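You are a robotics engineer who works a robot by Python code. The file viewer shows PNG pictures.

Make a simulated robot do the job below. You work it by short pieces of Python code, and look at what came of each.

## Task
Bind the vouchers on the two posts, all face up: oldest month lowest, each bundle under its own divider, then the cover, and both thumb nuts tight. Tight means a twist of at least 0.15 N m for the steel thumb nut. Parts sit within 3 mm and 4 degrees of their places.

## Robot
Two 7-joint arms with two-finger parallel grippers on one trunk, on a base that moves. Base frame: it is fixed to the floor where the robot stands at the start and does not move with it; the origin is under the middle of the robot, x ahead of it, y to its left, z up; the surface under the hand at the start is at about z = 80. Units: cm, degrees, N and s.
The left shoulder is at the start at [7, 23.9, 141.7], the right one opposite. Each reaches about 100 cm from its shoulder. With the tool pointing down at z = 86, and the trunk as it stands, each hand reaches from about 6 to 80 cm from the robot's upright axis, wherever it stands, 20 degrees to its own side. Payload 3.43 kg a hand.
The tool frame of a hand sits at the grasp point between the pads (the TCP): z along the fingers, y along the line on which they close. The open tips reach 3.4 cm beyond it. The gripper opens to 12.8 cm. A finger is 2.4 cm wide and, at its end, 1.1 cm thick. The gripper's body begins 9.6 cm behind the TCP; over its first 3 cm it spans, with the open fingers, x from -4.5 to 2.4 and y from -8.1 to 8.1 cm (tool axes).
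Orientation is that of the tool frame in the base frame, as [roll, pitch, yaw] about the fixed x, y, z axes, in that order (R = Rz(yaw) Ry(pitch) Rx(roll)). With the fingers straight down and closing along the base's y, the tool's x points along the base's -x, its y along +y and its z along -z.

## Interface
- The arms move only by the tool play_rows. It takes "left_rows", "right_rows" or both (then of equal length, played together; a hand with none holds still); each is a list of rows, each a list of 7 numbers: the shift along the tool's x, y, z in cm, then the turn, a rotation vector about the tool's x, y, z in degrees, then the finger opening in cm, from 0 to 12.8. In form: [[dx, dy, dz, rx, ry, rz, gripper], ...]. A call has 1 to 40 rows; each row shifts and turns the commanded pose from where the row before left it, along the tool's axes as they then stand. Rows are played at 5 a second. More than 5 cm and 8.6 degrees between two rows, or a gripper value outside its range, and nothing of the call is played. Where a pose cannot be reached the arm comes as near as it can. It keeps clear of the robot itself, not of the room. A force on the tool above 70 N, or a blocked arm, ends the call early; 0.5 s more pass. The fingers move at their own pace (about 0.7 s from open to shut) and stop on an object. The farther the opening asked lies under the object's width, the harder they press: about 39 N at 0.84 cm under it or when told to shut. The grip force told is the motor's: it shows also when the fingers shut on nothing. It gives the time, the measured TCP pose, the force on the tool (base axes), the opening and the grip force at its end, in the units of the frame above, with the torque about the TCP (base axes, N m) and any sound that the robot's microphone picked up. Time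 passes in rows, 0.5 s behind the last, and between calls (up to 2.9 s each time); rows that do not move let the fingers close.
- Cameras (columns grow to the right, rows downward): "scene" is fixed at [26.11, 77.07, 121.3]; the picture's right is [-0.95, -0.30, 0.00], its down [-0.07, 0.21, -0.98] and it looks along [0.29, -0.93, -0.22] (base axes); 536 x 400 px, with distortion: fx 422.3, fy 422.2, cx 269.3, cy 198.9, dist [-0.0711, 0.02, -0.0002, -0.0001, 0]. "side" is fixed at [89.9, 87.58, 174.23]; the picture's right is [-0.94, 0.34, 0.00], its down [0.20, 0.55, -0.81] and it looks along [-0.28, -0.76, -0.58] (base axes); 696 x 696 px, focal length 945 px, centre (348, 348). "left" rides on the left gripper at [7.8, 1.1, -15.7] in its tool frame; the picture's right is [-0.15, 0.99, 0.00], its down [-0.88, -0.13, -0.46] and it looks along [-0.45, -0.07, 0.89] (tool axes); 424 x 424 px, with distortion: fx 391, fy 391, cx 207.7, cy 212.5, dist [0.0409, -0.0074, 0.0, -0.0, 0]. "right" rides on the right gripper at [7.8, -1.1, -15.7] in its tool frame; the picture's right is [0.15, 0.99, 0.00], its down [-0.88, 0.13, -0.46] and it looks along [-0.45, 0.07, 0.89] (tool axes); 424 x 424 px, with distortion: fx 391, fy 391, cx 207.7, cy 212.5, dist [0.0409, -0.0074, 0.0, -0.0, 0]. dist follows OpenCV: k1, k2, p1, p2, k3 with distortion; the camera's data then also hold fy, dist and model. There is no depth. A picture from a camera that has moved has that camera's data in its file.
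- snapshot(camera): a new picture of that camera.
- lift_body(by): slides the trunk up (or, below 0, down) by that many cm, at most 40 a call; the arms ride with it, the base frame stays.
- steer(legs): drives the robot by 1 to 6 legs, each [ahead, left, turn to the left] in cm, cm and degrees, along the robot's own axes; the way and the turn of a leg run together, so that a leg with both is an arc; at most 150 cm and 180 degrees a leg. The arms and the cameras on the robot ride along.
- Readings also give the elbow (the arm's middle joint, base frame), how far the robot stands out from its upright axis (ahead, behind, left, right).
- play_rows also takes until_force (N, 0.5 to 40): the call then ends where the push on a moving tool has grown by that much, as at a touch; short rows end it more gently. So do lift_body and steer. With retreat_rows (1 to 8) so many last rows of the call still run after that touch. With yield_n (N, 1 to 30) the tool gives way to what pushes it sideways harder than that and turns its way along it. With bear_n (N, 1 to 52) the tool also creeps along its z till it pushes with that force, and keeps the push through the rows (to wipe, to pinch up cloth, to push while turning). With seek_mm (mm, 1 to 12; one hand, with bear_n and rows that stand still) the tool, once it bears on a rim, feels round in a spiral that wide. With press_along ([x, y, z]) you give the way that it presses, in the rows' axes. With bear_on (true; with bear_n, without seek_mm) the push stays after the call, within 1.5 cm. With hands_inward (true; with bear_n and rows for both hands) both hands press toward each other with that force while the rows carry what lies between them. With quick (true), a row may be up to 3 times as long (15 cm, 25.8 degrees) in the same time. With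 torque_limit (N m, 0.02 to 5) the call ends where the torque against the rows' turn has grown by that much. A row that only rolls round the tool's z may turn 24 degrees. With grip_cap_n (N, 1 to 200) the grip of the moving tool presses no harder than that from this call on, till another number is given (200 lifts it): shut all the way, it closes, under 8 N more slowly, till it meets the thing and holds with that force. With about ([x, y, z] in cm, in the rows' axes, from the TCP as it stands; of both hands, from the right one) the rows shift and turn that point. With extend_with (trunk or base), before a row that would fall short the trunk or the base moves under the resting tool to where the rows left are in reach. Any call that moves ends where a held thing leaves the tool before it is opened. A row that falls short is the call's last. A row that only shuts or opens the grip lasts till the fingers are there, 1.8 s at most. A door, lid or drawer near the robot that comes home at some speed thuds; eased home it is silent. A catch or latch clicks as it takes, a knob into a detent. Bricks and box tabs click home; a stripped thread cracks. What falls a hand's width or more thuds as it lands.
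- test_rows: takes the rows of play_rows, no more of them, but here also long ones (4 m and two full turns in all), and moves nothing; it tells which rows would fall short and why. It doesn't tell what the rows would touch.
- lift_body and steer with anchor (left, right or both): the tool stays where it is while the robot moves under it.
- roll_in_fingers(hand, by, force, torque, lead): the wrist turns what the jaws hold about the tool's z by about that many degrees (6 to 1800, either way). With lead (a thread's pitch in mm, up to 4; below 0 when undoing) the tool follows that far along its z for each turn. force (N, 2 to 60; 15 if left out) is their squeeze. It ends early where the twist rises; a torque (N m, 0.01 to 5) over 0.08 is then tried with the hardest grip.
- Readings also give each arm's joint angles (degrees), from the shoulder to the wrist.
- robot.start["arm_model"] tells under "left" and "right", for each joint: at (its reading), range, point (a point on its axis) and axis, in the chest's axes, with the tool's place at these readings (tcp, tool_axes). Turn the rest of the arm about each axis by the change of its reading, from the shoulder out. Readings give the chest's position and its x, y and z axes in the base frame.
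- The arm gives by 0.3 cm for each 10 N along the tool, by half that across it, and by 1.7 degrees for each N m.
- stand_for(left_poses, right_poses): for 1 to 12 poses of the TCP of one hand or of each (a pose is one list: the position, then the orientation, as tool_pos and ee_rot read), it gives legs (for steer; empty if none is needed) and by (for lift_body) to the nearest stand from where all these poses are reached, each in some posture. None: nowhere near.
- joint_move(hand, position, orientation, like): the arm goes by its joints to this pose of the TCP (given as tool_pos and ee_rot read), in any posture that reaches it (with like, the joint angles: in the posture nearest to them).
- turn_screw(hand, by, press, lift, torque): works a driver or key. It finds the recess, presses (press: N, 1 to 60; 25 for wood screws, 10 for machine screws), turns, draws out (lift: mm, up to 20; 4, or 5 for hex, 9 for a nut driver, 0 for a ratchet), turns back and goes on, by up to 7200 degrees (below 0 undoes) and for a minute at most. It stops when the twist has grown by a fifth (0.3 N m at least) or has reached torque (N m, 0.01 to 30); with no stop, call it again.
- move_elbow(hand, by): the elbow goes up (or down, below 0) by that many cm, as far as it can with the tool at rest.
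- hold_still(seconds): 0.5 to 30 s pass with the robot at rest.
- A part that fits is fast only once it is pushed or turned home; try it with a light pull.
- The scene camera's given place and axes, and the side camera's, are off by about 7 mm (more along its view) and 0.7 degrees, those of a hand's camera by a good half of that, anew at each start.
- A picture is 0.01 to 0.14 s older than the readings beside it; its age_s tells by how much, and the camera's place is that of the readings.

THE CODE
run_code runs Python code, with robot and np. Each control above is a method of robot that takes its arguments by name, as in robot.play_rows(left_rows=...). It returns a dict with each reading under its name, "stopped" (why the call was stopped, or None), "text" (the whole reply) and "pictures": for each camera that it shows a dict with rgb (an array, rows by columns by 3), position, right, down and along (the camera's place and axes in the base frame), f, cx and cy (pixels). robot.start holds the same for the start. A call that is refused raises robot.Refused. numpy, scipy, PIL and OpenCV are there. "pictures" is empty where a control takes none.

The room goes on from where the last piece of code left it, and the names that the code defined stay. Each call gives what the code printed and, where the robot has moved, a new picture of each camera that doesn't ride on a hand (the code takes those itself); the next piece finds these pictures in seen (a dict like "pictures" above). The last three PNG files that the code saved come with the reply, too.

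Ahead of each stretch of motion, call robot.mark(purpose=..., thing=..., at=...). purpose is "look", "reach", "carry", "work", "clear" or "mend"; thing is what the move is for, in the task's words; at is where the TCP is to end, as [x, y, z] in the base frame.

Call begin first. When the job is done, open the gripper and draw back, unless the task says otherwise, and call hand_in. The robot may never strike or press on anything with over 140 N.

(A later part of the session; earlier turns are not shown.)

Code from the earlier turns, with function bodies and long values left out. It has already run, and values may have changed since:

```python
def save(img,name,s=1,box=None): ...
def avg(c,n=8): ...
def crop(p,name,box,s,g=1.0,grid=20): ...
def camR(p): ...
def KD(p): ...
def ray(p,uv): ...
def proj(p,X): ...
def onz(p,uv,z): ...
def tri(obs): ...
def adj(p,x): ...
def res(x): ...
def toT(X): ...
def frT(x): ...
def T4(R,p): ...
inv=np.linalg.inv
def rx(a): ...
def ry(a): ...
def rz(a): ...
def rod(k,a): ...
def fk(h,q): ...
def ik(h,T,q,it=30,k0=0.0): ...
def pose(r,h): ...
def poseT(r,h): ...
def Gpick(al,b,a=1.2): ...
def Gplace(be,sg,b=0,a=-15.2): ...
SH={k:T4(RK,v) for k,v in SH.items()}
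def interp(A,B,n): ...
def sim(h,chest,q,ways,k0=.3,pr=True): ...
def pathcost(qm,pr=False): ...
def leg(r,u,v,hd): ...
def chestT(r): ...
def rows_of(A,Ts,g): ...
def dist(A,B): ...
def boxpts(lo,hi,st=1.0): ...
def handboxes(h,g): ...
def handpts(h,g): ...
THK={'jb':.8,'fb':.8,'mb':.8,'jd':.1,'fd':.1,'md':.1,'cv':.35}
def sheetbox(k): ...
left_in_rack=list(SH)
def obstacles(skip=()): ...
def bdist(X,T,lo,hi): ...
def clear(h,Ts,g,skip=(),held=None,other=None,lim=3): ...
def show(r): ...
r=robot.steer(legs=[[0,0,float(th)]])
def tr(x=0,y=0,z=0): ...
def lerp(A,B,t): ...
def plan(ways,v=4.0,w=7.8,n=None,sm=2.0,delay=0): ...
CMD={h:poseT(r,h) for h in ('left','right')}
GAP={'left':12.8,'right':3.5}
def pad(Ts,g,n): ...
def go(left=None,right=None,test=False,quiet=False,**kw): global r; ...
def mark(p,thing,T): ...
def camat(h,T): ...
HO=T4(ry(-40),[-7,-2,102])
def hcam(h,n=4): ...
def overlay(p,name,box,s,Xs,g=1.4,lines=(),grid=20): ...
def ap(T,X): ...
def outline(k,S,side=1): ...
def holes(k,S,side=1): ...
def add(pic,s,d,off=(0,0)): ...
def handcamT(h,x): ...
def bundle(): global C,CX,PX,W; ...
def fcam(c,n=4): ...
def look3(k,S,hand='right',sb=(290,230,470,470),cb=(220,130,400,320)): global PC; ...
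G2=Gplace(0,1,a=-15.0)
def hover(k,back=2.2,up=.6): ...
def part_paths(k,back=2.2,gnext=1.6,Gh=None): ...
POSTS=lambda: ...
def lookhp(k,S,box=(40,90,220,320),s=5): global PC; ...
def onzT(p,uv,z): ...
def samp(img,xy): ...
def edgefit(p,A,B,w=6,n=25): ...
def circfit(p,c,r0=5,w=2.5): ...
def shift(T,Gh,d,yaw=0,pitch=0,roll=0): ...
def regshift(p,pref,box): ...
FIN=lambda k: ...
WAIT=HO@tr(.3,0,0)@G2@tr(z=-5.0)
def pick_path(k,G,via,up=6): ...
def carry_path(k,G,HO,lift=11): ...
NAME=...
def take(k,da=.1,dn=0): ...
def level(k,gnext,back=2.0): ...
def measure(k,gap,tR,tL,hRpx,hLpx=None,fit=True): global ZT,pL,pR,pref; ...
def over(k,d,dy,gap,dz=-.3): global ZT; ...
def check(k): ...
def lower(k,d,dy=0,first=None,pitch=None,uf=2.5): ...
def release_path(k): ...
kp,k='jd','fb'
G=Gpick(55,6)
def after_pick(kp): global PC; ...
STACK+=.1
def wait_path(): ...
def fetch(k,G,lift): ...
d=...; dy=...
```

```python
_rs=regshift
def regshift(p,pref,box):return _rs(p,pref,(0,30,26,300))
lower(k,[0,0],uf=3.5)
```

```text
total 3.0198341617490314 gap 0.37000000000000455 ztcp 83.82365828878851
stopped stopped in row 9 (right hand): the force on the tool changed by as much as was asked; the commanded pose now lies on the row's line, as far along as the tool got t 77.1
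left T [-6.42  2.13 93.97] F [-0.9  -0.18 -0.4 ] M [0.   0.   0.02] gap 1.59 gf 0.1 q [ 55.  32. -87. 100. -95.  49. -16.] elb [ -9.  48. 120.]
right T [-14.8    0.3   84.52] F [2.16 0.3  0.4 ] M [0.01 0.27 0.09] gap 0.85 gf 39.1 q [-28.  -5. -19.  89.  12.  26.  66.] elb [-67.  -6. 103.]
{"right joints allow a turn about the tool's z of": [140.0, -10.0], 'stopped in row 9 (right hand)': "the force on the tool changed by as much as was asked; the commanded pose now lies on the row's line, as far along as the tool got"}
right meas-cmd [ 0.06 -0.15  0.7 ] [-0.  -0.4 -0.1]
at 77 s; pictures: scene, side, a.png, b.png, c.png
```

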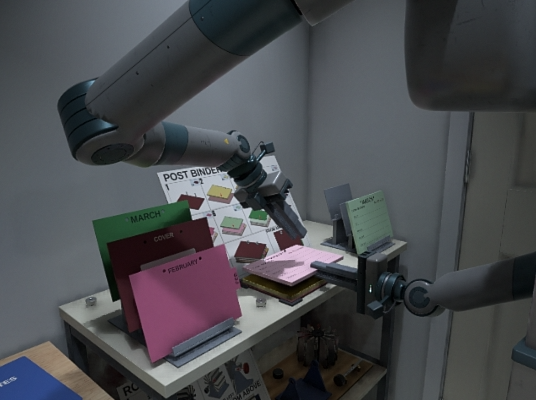

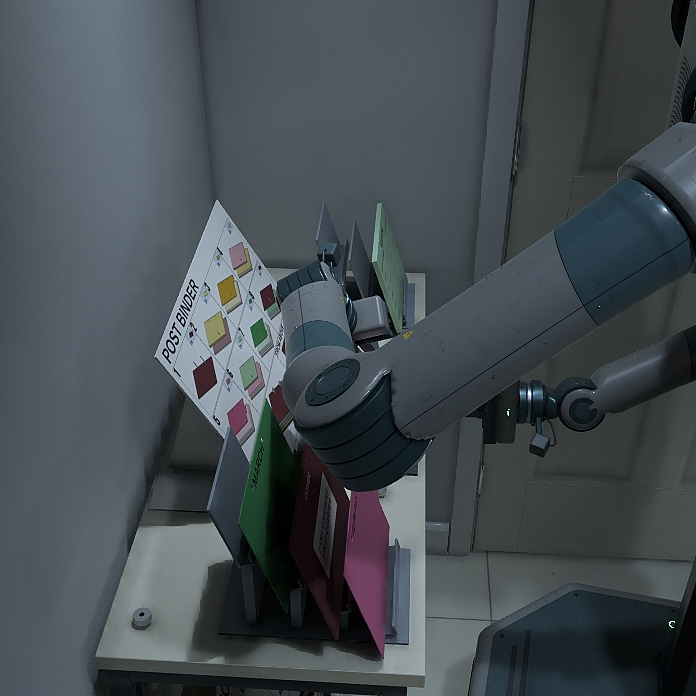

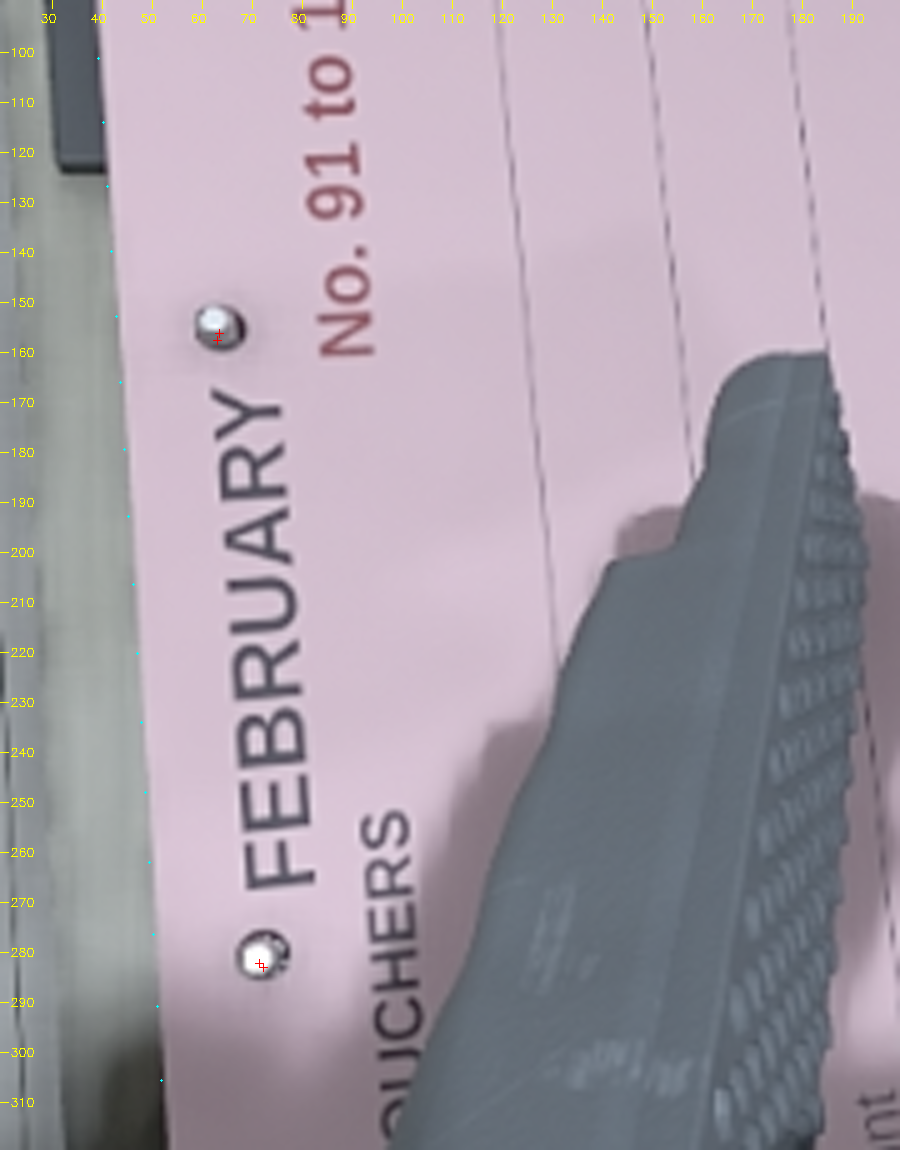

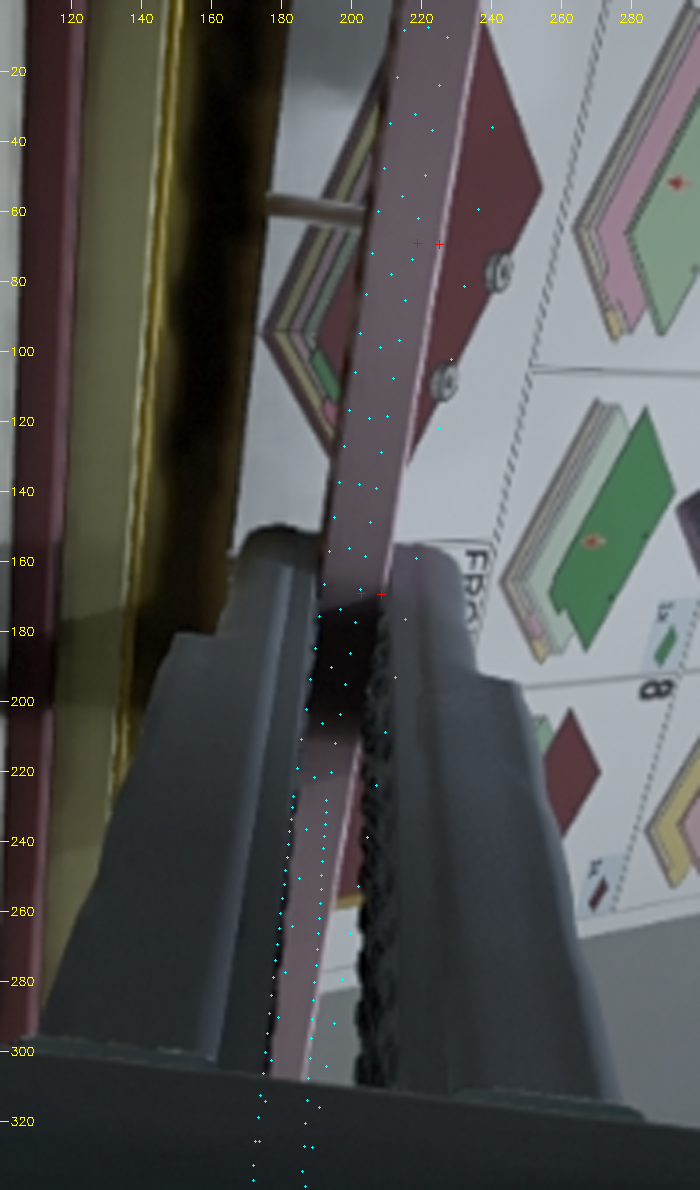

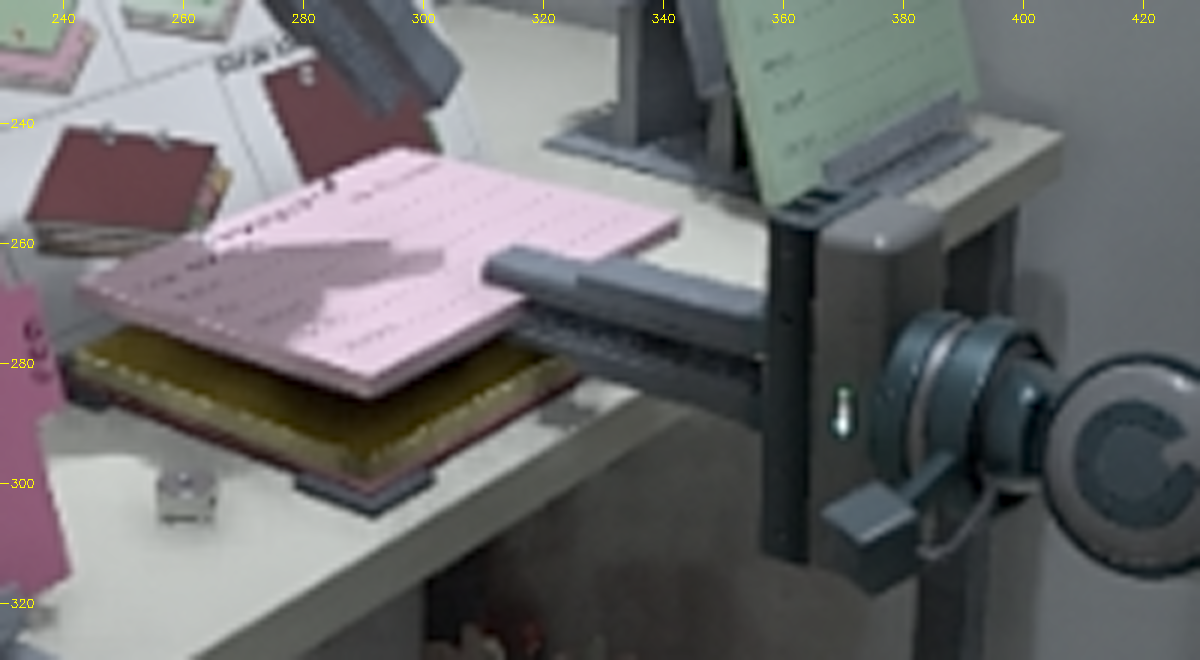

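```python
A=CMD['right']=tr(0,.12,.12)@CMD['right']@T4(rx(-.5),[0,0,0])
Ts=[shift(A,G2,[.08,.06,-.85*t],pitch=.4*t) for t in (.2,.6,1)]
go(right=(Ts,0),until_force=8)
lookhp(k,CMD['right']@inv(G2),box=(20,90,200,320))
kp,k='fb','fd';G=Gpick(48,8.5)
pl=pick_path(k,G,[(.4,[-9,12,102]),(.9,[-7,32,104])]);pr_,go_=release_path(kp)
clear('left',pl,1.6,lim=3.5)
for T in pl:print(T[:3,3].round(1),end='')
```

```text
stopped None t 78.1
left T [-6.43  2.14 93.97] F [ 0.13 -0.05  0.  ] M [-0.01  0.01  0.  ] gap 1.59 gf 0.1 q [ 55.  32. -87. 100. -95.  49. -16.] elb [ -9.  48. 120.]
right T [-14.83   0.31  83.84] F [-0.24 -0.44  0.1 ] M [ 0.02  0.21 -0.01] gap 0.85 gf 38.7 q [-27.  -5. -19.  88.  12.  26.  66.] elb [-67.  -6. 103.]
{"right joints allow a turn about the tool's z of": [140.0, -10.0]}
right meas-cmd [-0.11 -0.17 -0.05] [-0.1  0.6  0.2]
left clearance {('body', 'md'): (2.5, 16), ('tip', 'cv'): (2.0, 16), ('fin', 'cv'): (1.3, 16), ('tip', 'fd'): (0.7, 14), ('tip', 'backcv'): (2.3, 13), ('fin', 'fd'): (0.7, 15), ('fin', 'backcv'): (1.6, 16), ('tip', 'backfd'): (1.4, 16)}
[-6.4  2.8 94.7][-7.   5.  96.4][-7.9  8.  98.8][ -8.5  11.1 100.9][ -8.7  14.6 102.2][ -8.4  18.4 102.6][ -8.   22.3 103. ][ -7.6  26.1 103.4][ -7.2  30.  103.7][ -6.5  33.8 103.4][ -5.7  37.5 102.4][ -5.1  40.6 101.3][ -5.   42.2 100. ][-5.4 42.4 98.5][-5.9 42.4 96.9][-6.3 42.4 95.7][-6.4 42.4 95.3]
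at 78 s; pictures: scene, side, a.png, b.png
```

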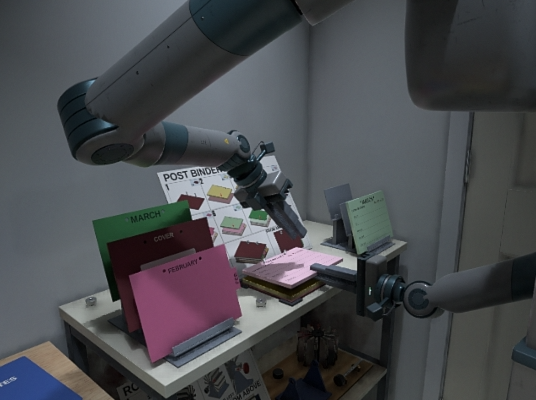

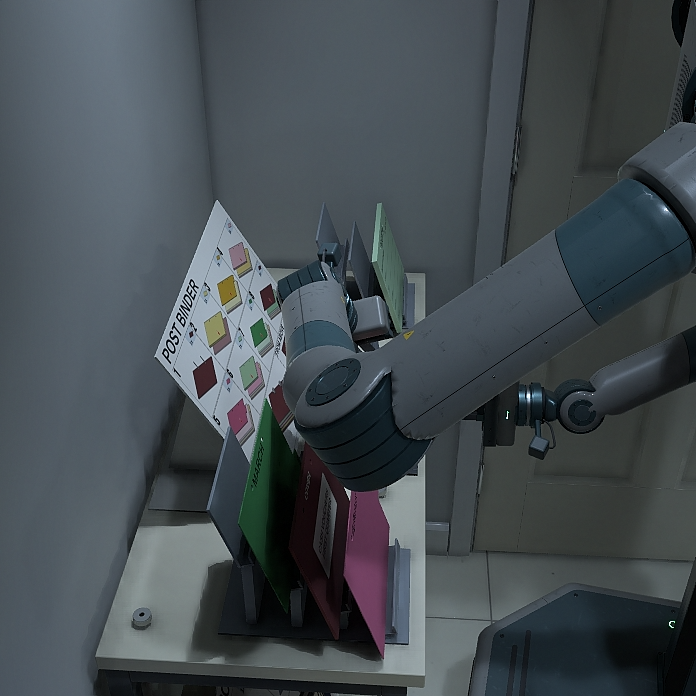

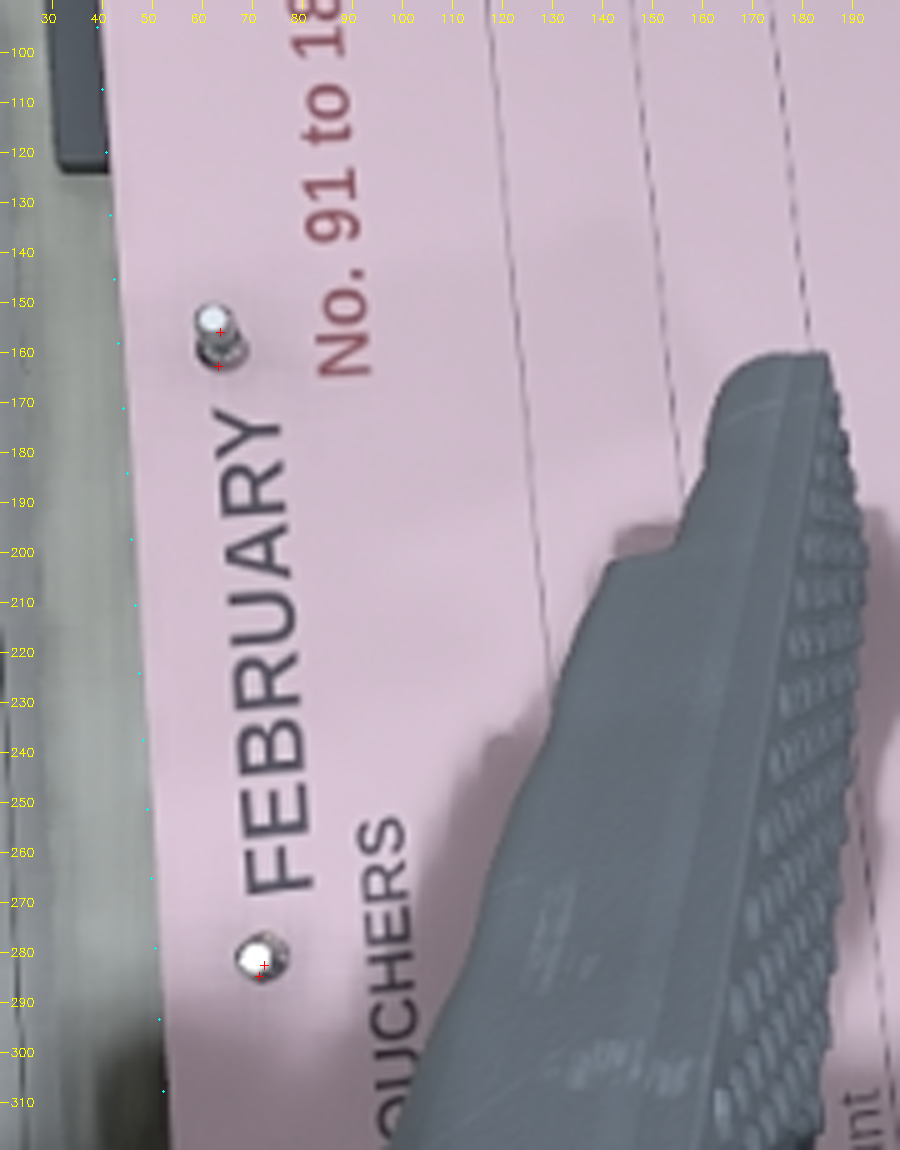

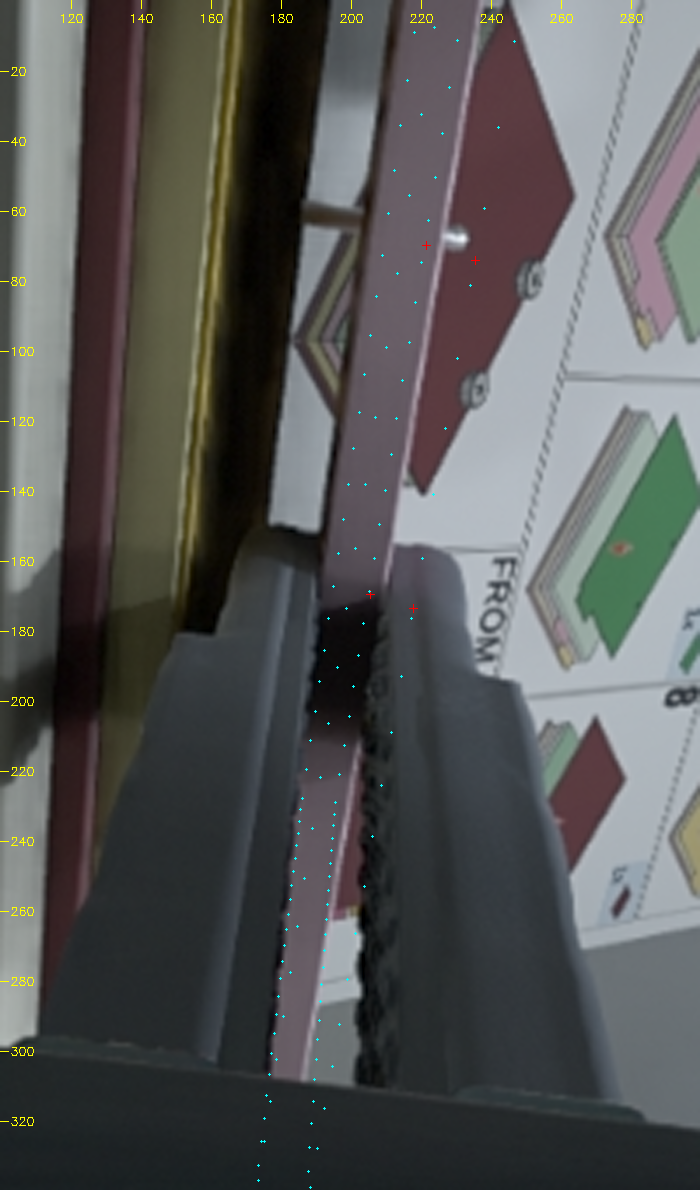

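```python
mark('reach',NAME[k],pl[-1])
go(left=([CMD['left']]+pl,1.6),right=(pr_,go_));after_pick(kp)
```

```text
stopped None t 82.7
left T [-6.84 42.43 95.31] F [0.69 0.42 0.  ] M [-0.03  0.01 -0.01] gap 1.59 gf 0.1 q [ 41.  74. -77.  96. -54.  57. -79.] elb [-26.  72. 131.]
right T [-18.34   0.44  83.85] F [-0.26  0.1   0.6 ] M [-0.01  0.02 -0.02] gap 1.63 gf 0.0 q [-31.  -4. -20.  89.  12.  29.  67.] elb [-69.  -6. 103.]
{"left joints allow a turn about the tool's z of": [90.0, -260.0], "right joints allow a turn about the tool's z of": [140.0, 0.0]}
left meas-cmd [-0.41  0.05  0.04] [-0.16  0.26  0.21]
right meas-cmd [-0.02 -0.04 -0.04] [0.2 0.4 0.2]
at 83 s; pictures: scene, side, a.png, b.png, c.png
```

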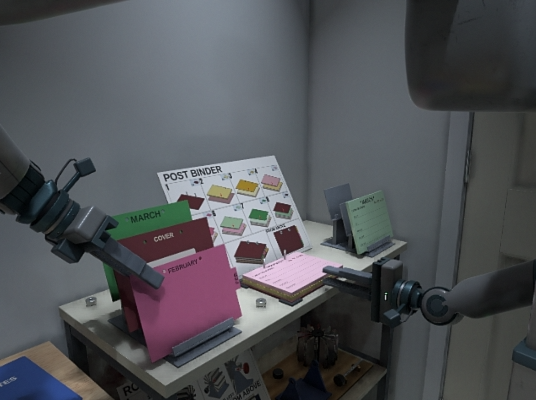

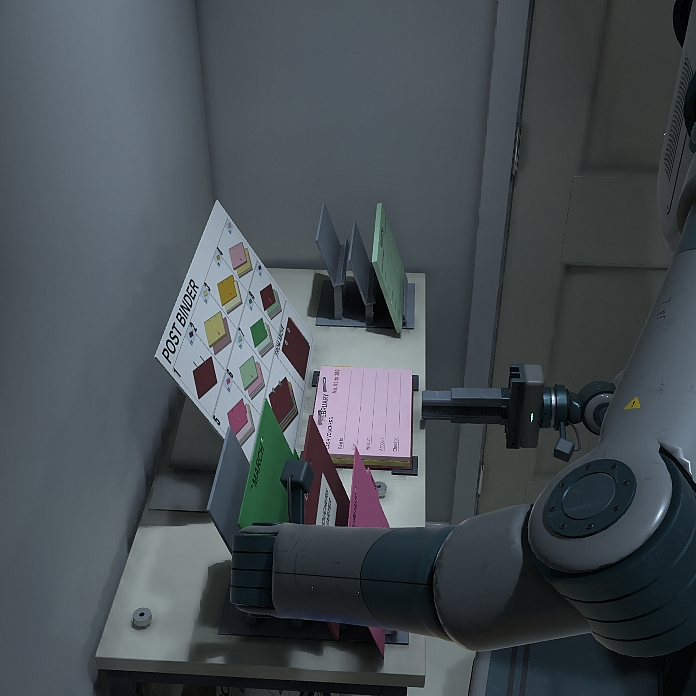

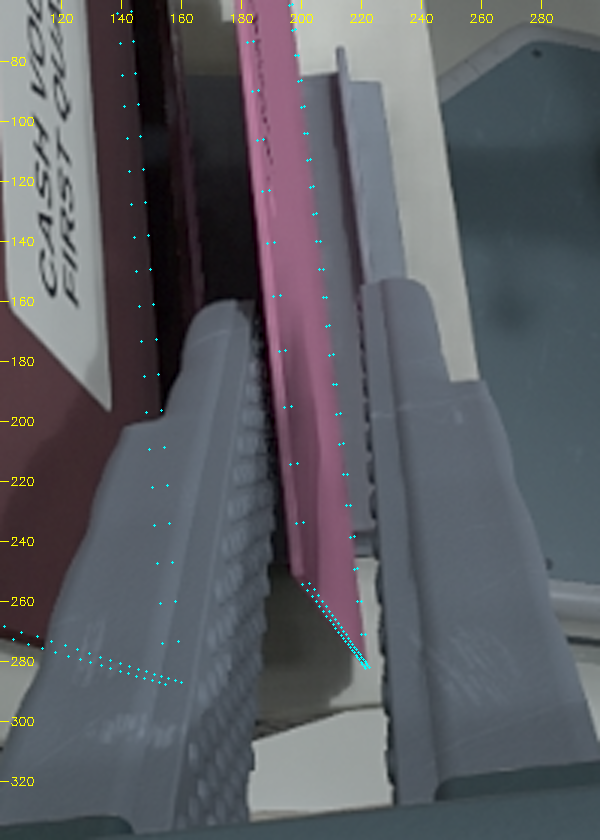

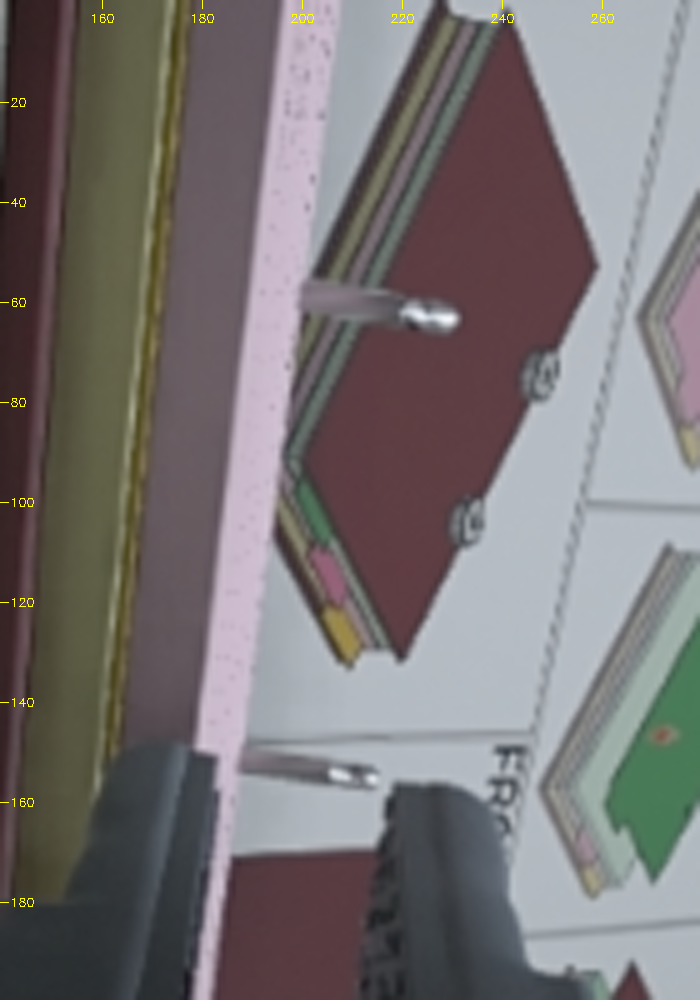

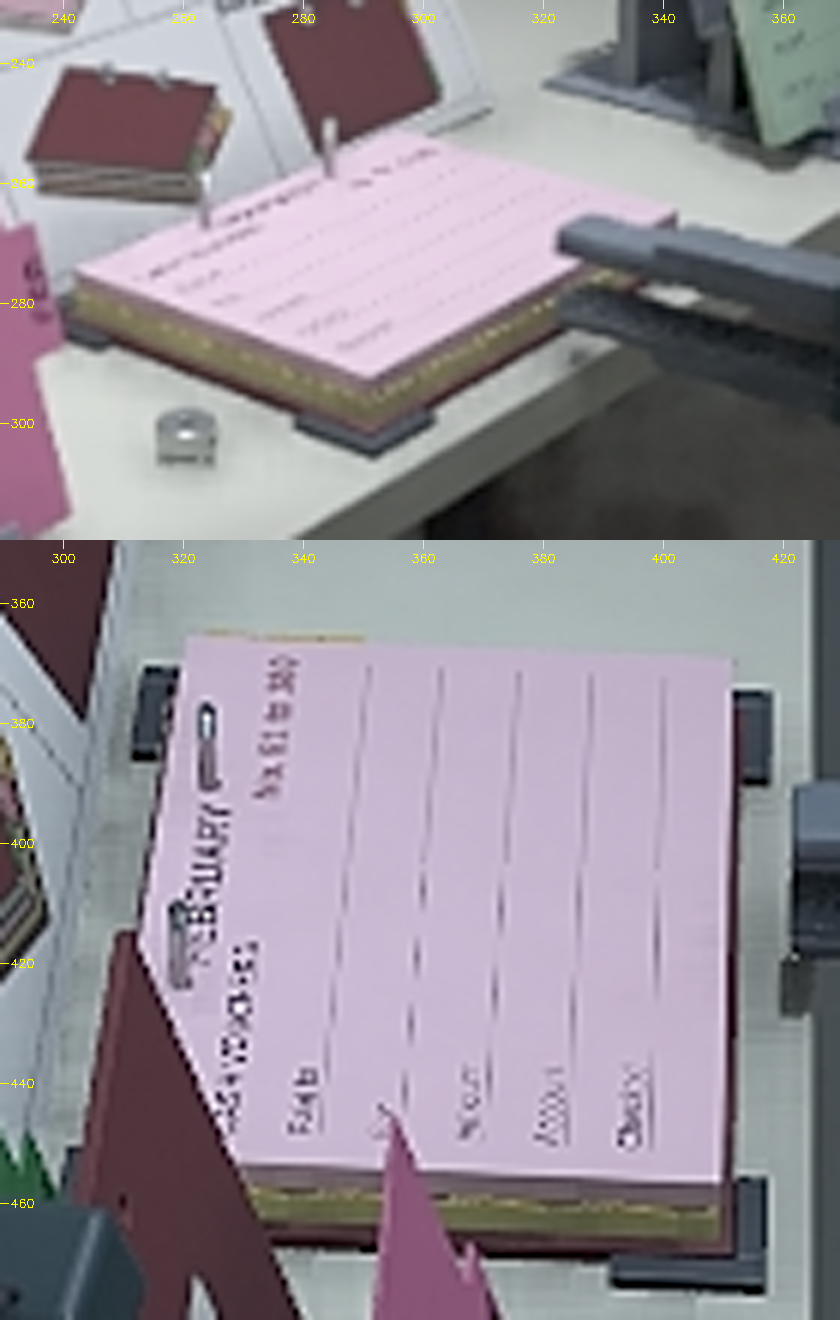

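```python
STACK+=.9
_cp=carry_path
def carry_path(k,G,HO,lift=11):
    S=SH[k]
    if k=='fd': return plan([CMD['left'],S@tr(4.2)@G,S@tr(11,-4,2)@G,T4(lerp(S,HO,.5)[:3,:3],[-7,15,104.5])@G,HO@G],v=[2,3.6,4,3.6])
    return _cp(k,G,HO,lift)
left_in_rack.remove(k);clear('left',carry_path(k,G,HO)[1:],.1,held=(k,G),other=([WAIT],2.5),lim=3.5);left_in_rack.append(k)
```

```text
left clearance {('tip', 'backfd'): (3.4, 0), ('tip', 'cv'): (2.7, 0), ('tip', 'backcv'): (3.1, 0), ('fin', 'cv'): (2.0, 0), ('fin', 'backcv'): (2.8, 0), ('body', 'md'): (-0.0, 11), ('sheet', 'table'): (3.3, 0), ('sheet', 'backfd'): (0.0, 0), ('sheet', 'lipfd'): (-0.1, 0), ('sheet', 'lipcv'): (2.4, 0), ('body', 'cv'): (3.5, 10), ('sheet', 'otip1'): (3.0, 13), ('sheet', 'otip0'): (3.0, 13)}
at 83 s; pictures: none, as the robot has not moved
```

```python
def carry_path(k,G,HO,lift=11):
    S=SH[k]
    if k=='fd': return plan([CMD['left'],S@tr(4.2)@G,S@tr(11,-4,2)@G,T4(lerp(S,HO,.3)[:3,:3],[-7,4,106])@G,HO@G],v=[2,3.6,4,3.6])
    return _cp(k,G,HO,lift)
left_in_rack.remove(k);clear('left',carry_path(k,G,HO)[1:],.1,held=(k,G),other=([WAIT],2.5),lim=3.5);clear('left',carry_path(k,G,HO)[8:],.1,lim=6);left_in_rack.append(k)
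```

```text
left clearance {('tip', 'backfd'): (3.3, 0), ('tip', 'cv'): (2.7, 0), ('tip', 'backcv'): (3.1, 0), ('fin', 'cv'): (2.0, 0), ('fin', 'backcv'): (2.8, 0), ('body', 'md'): (1.7, 13), ('sheet', 'table'): (3.2, 0), ('sheet', 'backfd'): (-0.0, 0), ('sheet', 'lipfd'): (-0.0, 0), ('sheet', 'lipcv'): (2.4, 0), ('sheet', 'otip0'): (3.0, 14), ('sheet', 'otip1'): (3.0, 14)}
left clearance {('body', 'md'): (1.7, 6)}
at 83 s; pictures: none, as the robot has not moved
```

```python
def setHO(v):
    global HO,WAIT
    HO=T4(ry(-40),[-7,v,102]);WAIT=HO@tr(.3,0,0)@G2@tr(z=-5.0)
setHO(-5)
def carry_path(k,G,HO,lift=11):
    S=SH[k]
    if k=='fd': return plan([CMD['left'],S@tr(4.2,0,.2)@G,S@tr(11,-4,2)@G,T4(lerp(S,HO,.3)[:3,:3],[-7,2,106])@G,HO@G],v=[2,3.6,4,3.6])
    return _cp(k,G,HO,lift)
fetch(k,G,0)
```

```text
left clearance {('fin', 'cv'): (2.8, 0), ('sheet', 'backfd'): (0.8, 0)}
stopped None t 83.2
left T [-6.79 42.45 95.29] F [ 0.93 -1.12  0.6 ] M [ 0.    0.02 -0.02] gap 0.05 gf 38.7 q [ 41.  74. -77.  96. -54.  57. -79.] elb [-26.  72. 131.]
right T [-18.33   0.44  83.86] F [ 0.31 -0.95 -0.6 ] M [-0.01  0.01  0.01] gap 1.63 gf 0.1 q [-31.  -4. -20.  89.  12.  29.  67.] elb [-69.  -6. 103.]
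{'left_mean force': [-0.04, -0.31, 0.05], 'right_mean force': [-0.25, -0.08, 0.03], "left joints allow a turn about the tool's z of": [90.0, -260.0]}
left meas-cmd [-0.36  0.07  0.02] [-0.29  0.38  0.18]
stopped None t 87.2
left T [ -6.25   3.51 102.83] F [ 0.27  0.12 -0.3 ] M [ 0.04 -0.02  0.  ] gap 0.05 gf 38.4 q [ 55.  33. -79.  91. -56.  63. -24.] elb [ -9.  49. 121.]
right T [-22.23  -4.96  89.29] F [-0.92  0.36 -0.1 ] M [-0.01 -0.02  0.03] gap 2.42 gf 0.1 q [-18.   3. -24.  64.   8.  85.  77.] elb [-61. -13. 100.]
{"left joints allow a turn about the tool's z of": [150.0, -250.0], "right joints allow a turn about the tool's z of": [120.0, -80.0]}
left meas-cmd [-0.17  0.01  0.06] [-0.38  0.33  0.07]
right meas-cmd [-0.14  0.04 -0.05] [0.2 0.4 0. ]
at 87 s; pictures: scene, side, a.png, b.png, c.png
```

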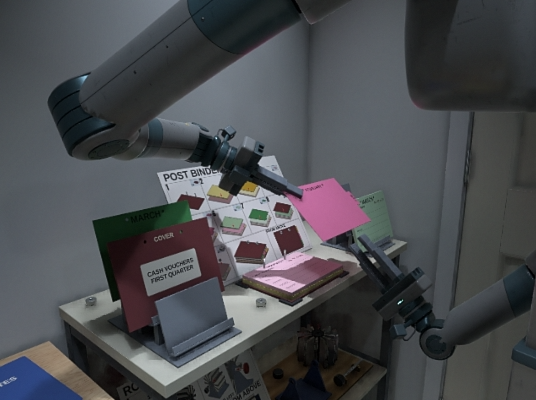

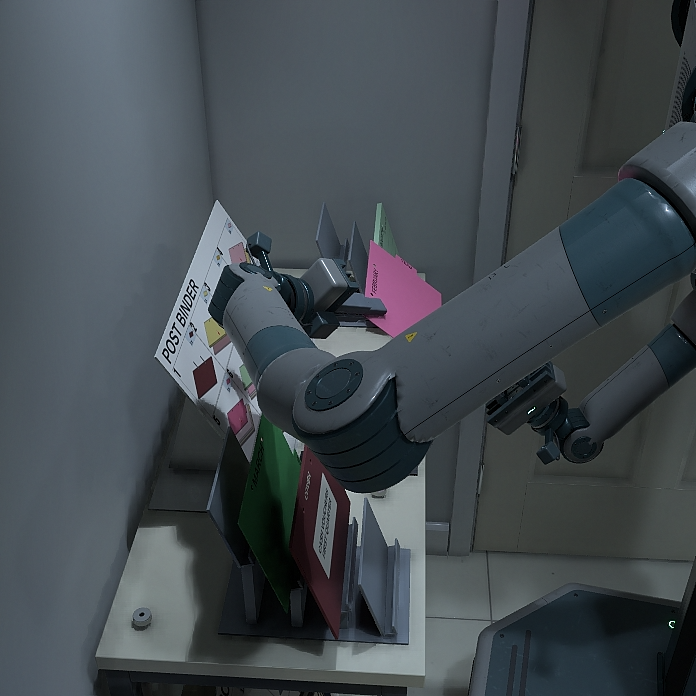

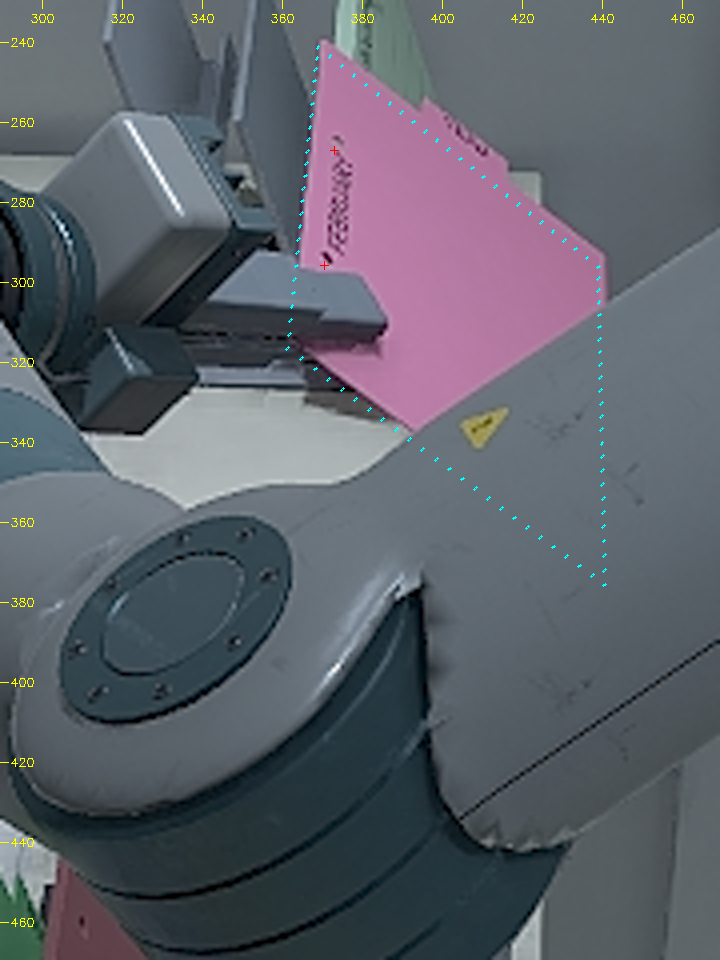

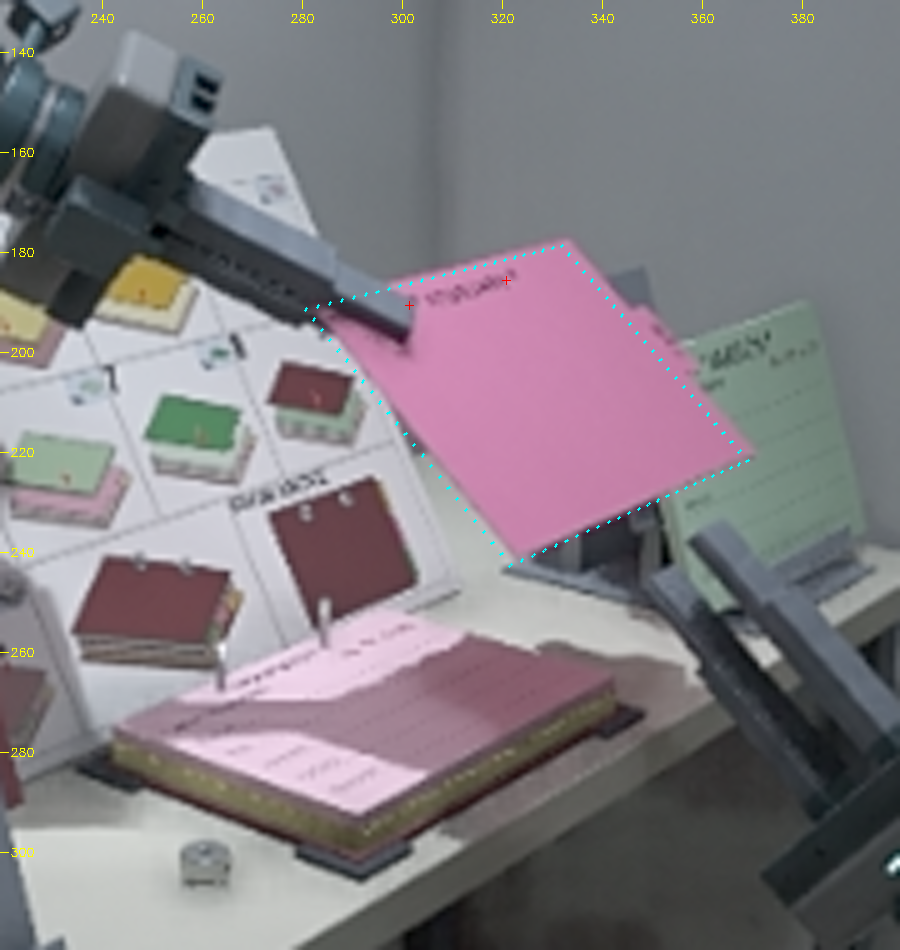

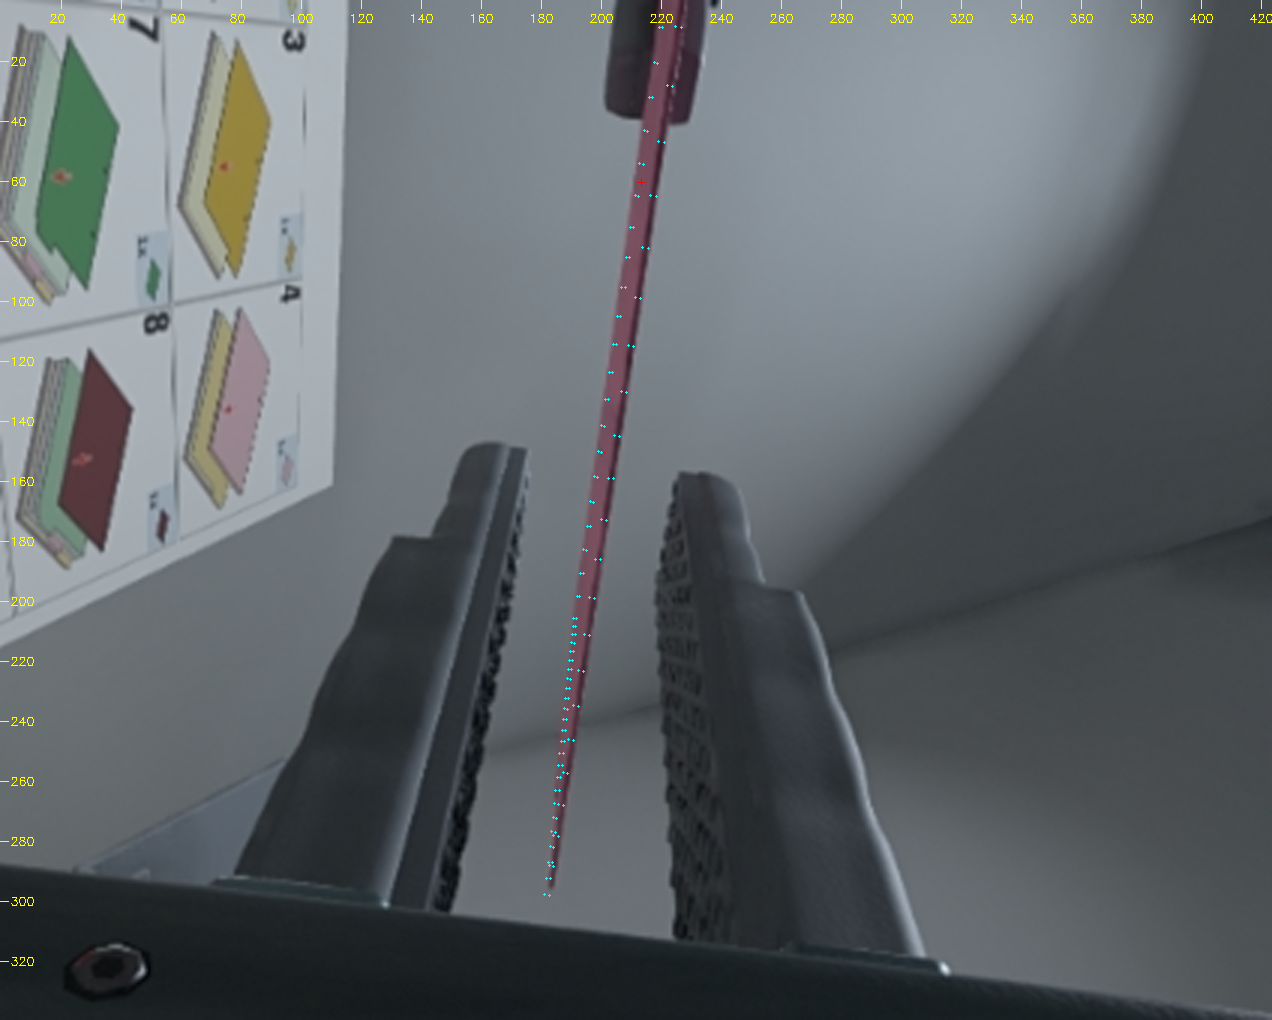

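```python
if take(k,.1,.05): level(k,1.6)
crop(PC['right'],'c.png',(150,30,240,80),12,1.3,10);
```

```text
stopped None t 89.0
left T [ -6.22   3.45 102.79] F [ 0.89 -0.04 -2.3 ] M [ 0.08 -0.15  0.16] gap 0.05 gf 39.3 q [ 55.  33. -79.  91. -57.  62. -24.] elb [ -9.  49. 121.]
right T [-18.39  -5.12  92.57] F [-0.93  1.12  2.1 ] M [ 0.09 -0.21 -0.02] gap 0.04 gf 39.0 q [-17.   3. -24.  70.   8.  78.  76.] elb [-61. -13. 100.]
{"right joints allow a turn about the tool's z of": [120.0, -70.0]}
right meas-cmd [ 0.05 -0.12  0.11] [-0.  -0.1  0. ]
left clearance {}
right clearance {('sheet', 'otip0'): (1.4, 1), ('sheet', 'otip1'): (1.5, 0), ('sheet', 'ofin0'): (1.4, 0), ('sheet', 'ofin1'): (1.5, 0), ('sheet', 'posts'): (1.0, 13)}
stopped None t 93.0
left T [-6.45  2.12 94.12] F [-0.16 -0.62  0.  ] M [-0.01 -0.01  0.02] gap 1.56 gf 0.1 q [ 58.  32. -92. 100. -93.  46. -15.] elb [ -8.  47. 121.]
right T [-16.86   0.35  85.88] F [0.31 0.03 0.  ] M [-0.03  0.03 -0.03] gap 0.03 gf 39.0 q [-30.  -4. -20.  92.  12.  27.  66.] elb [-69.  -6. 104.]
{"left joints allow a turn about the tool's z of": [150.0, -190.0], "right joints allow a turn about the tool's z of": [140.0, 0.0]}
left meas-cmd [-0.25  0.12  0.12] [-0.16  0.53  0.13]
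right meas-cmd [ 0.01  0.02 -0.09] [-0.1  0.7 -0.2]
at 93 s; pictures: scene, side, a.png, b.png, c.png
```

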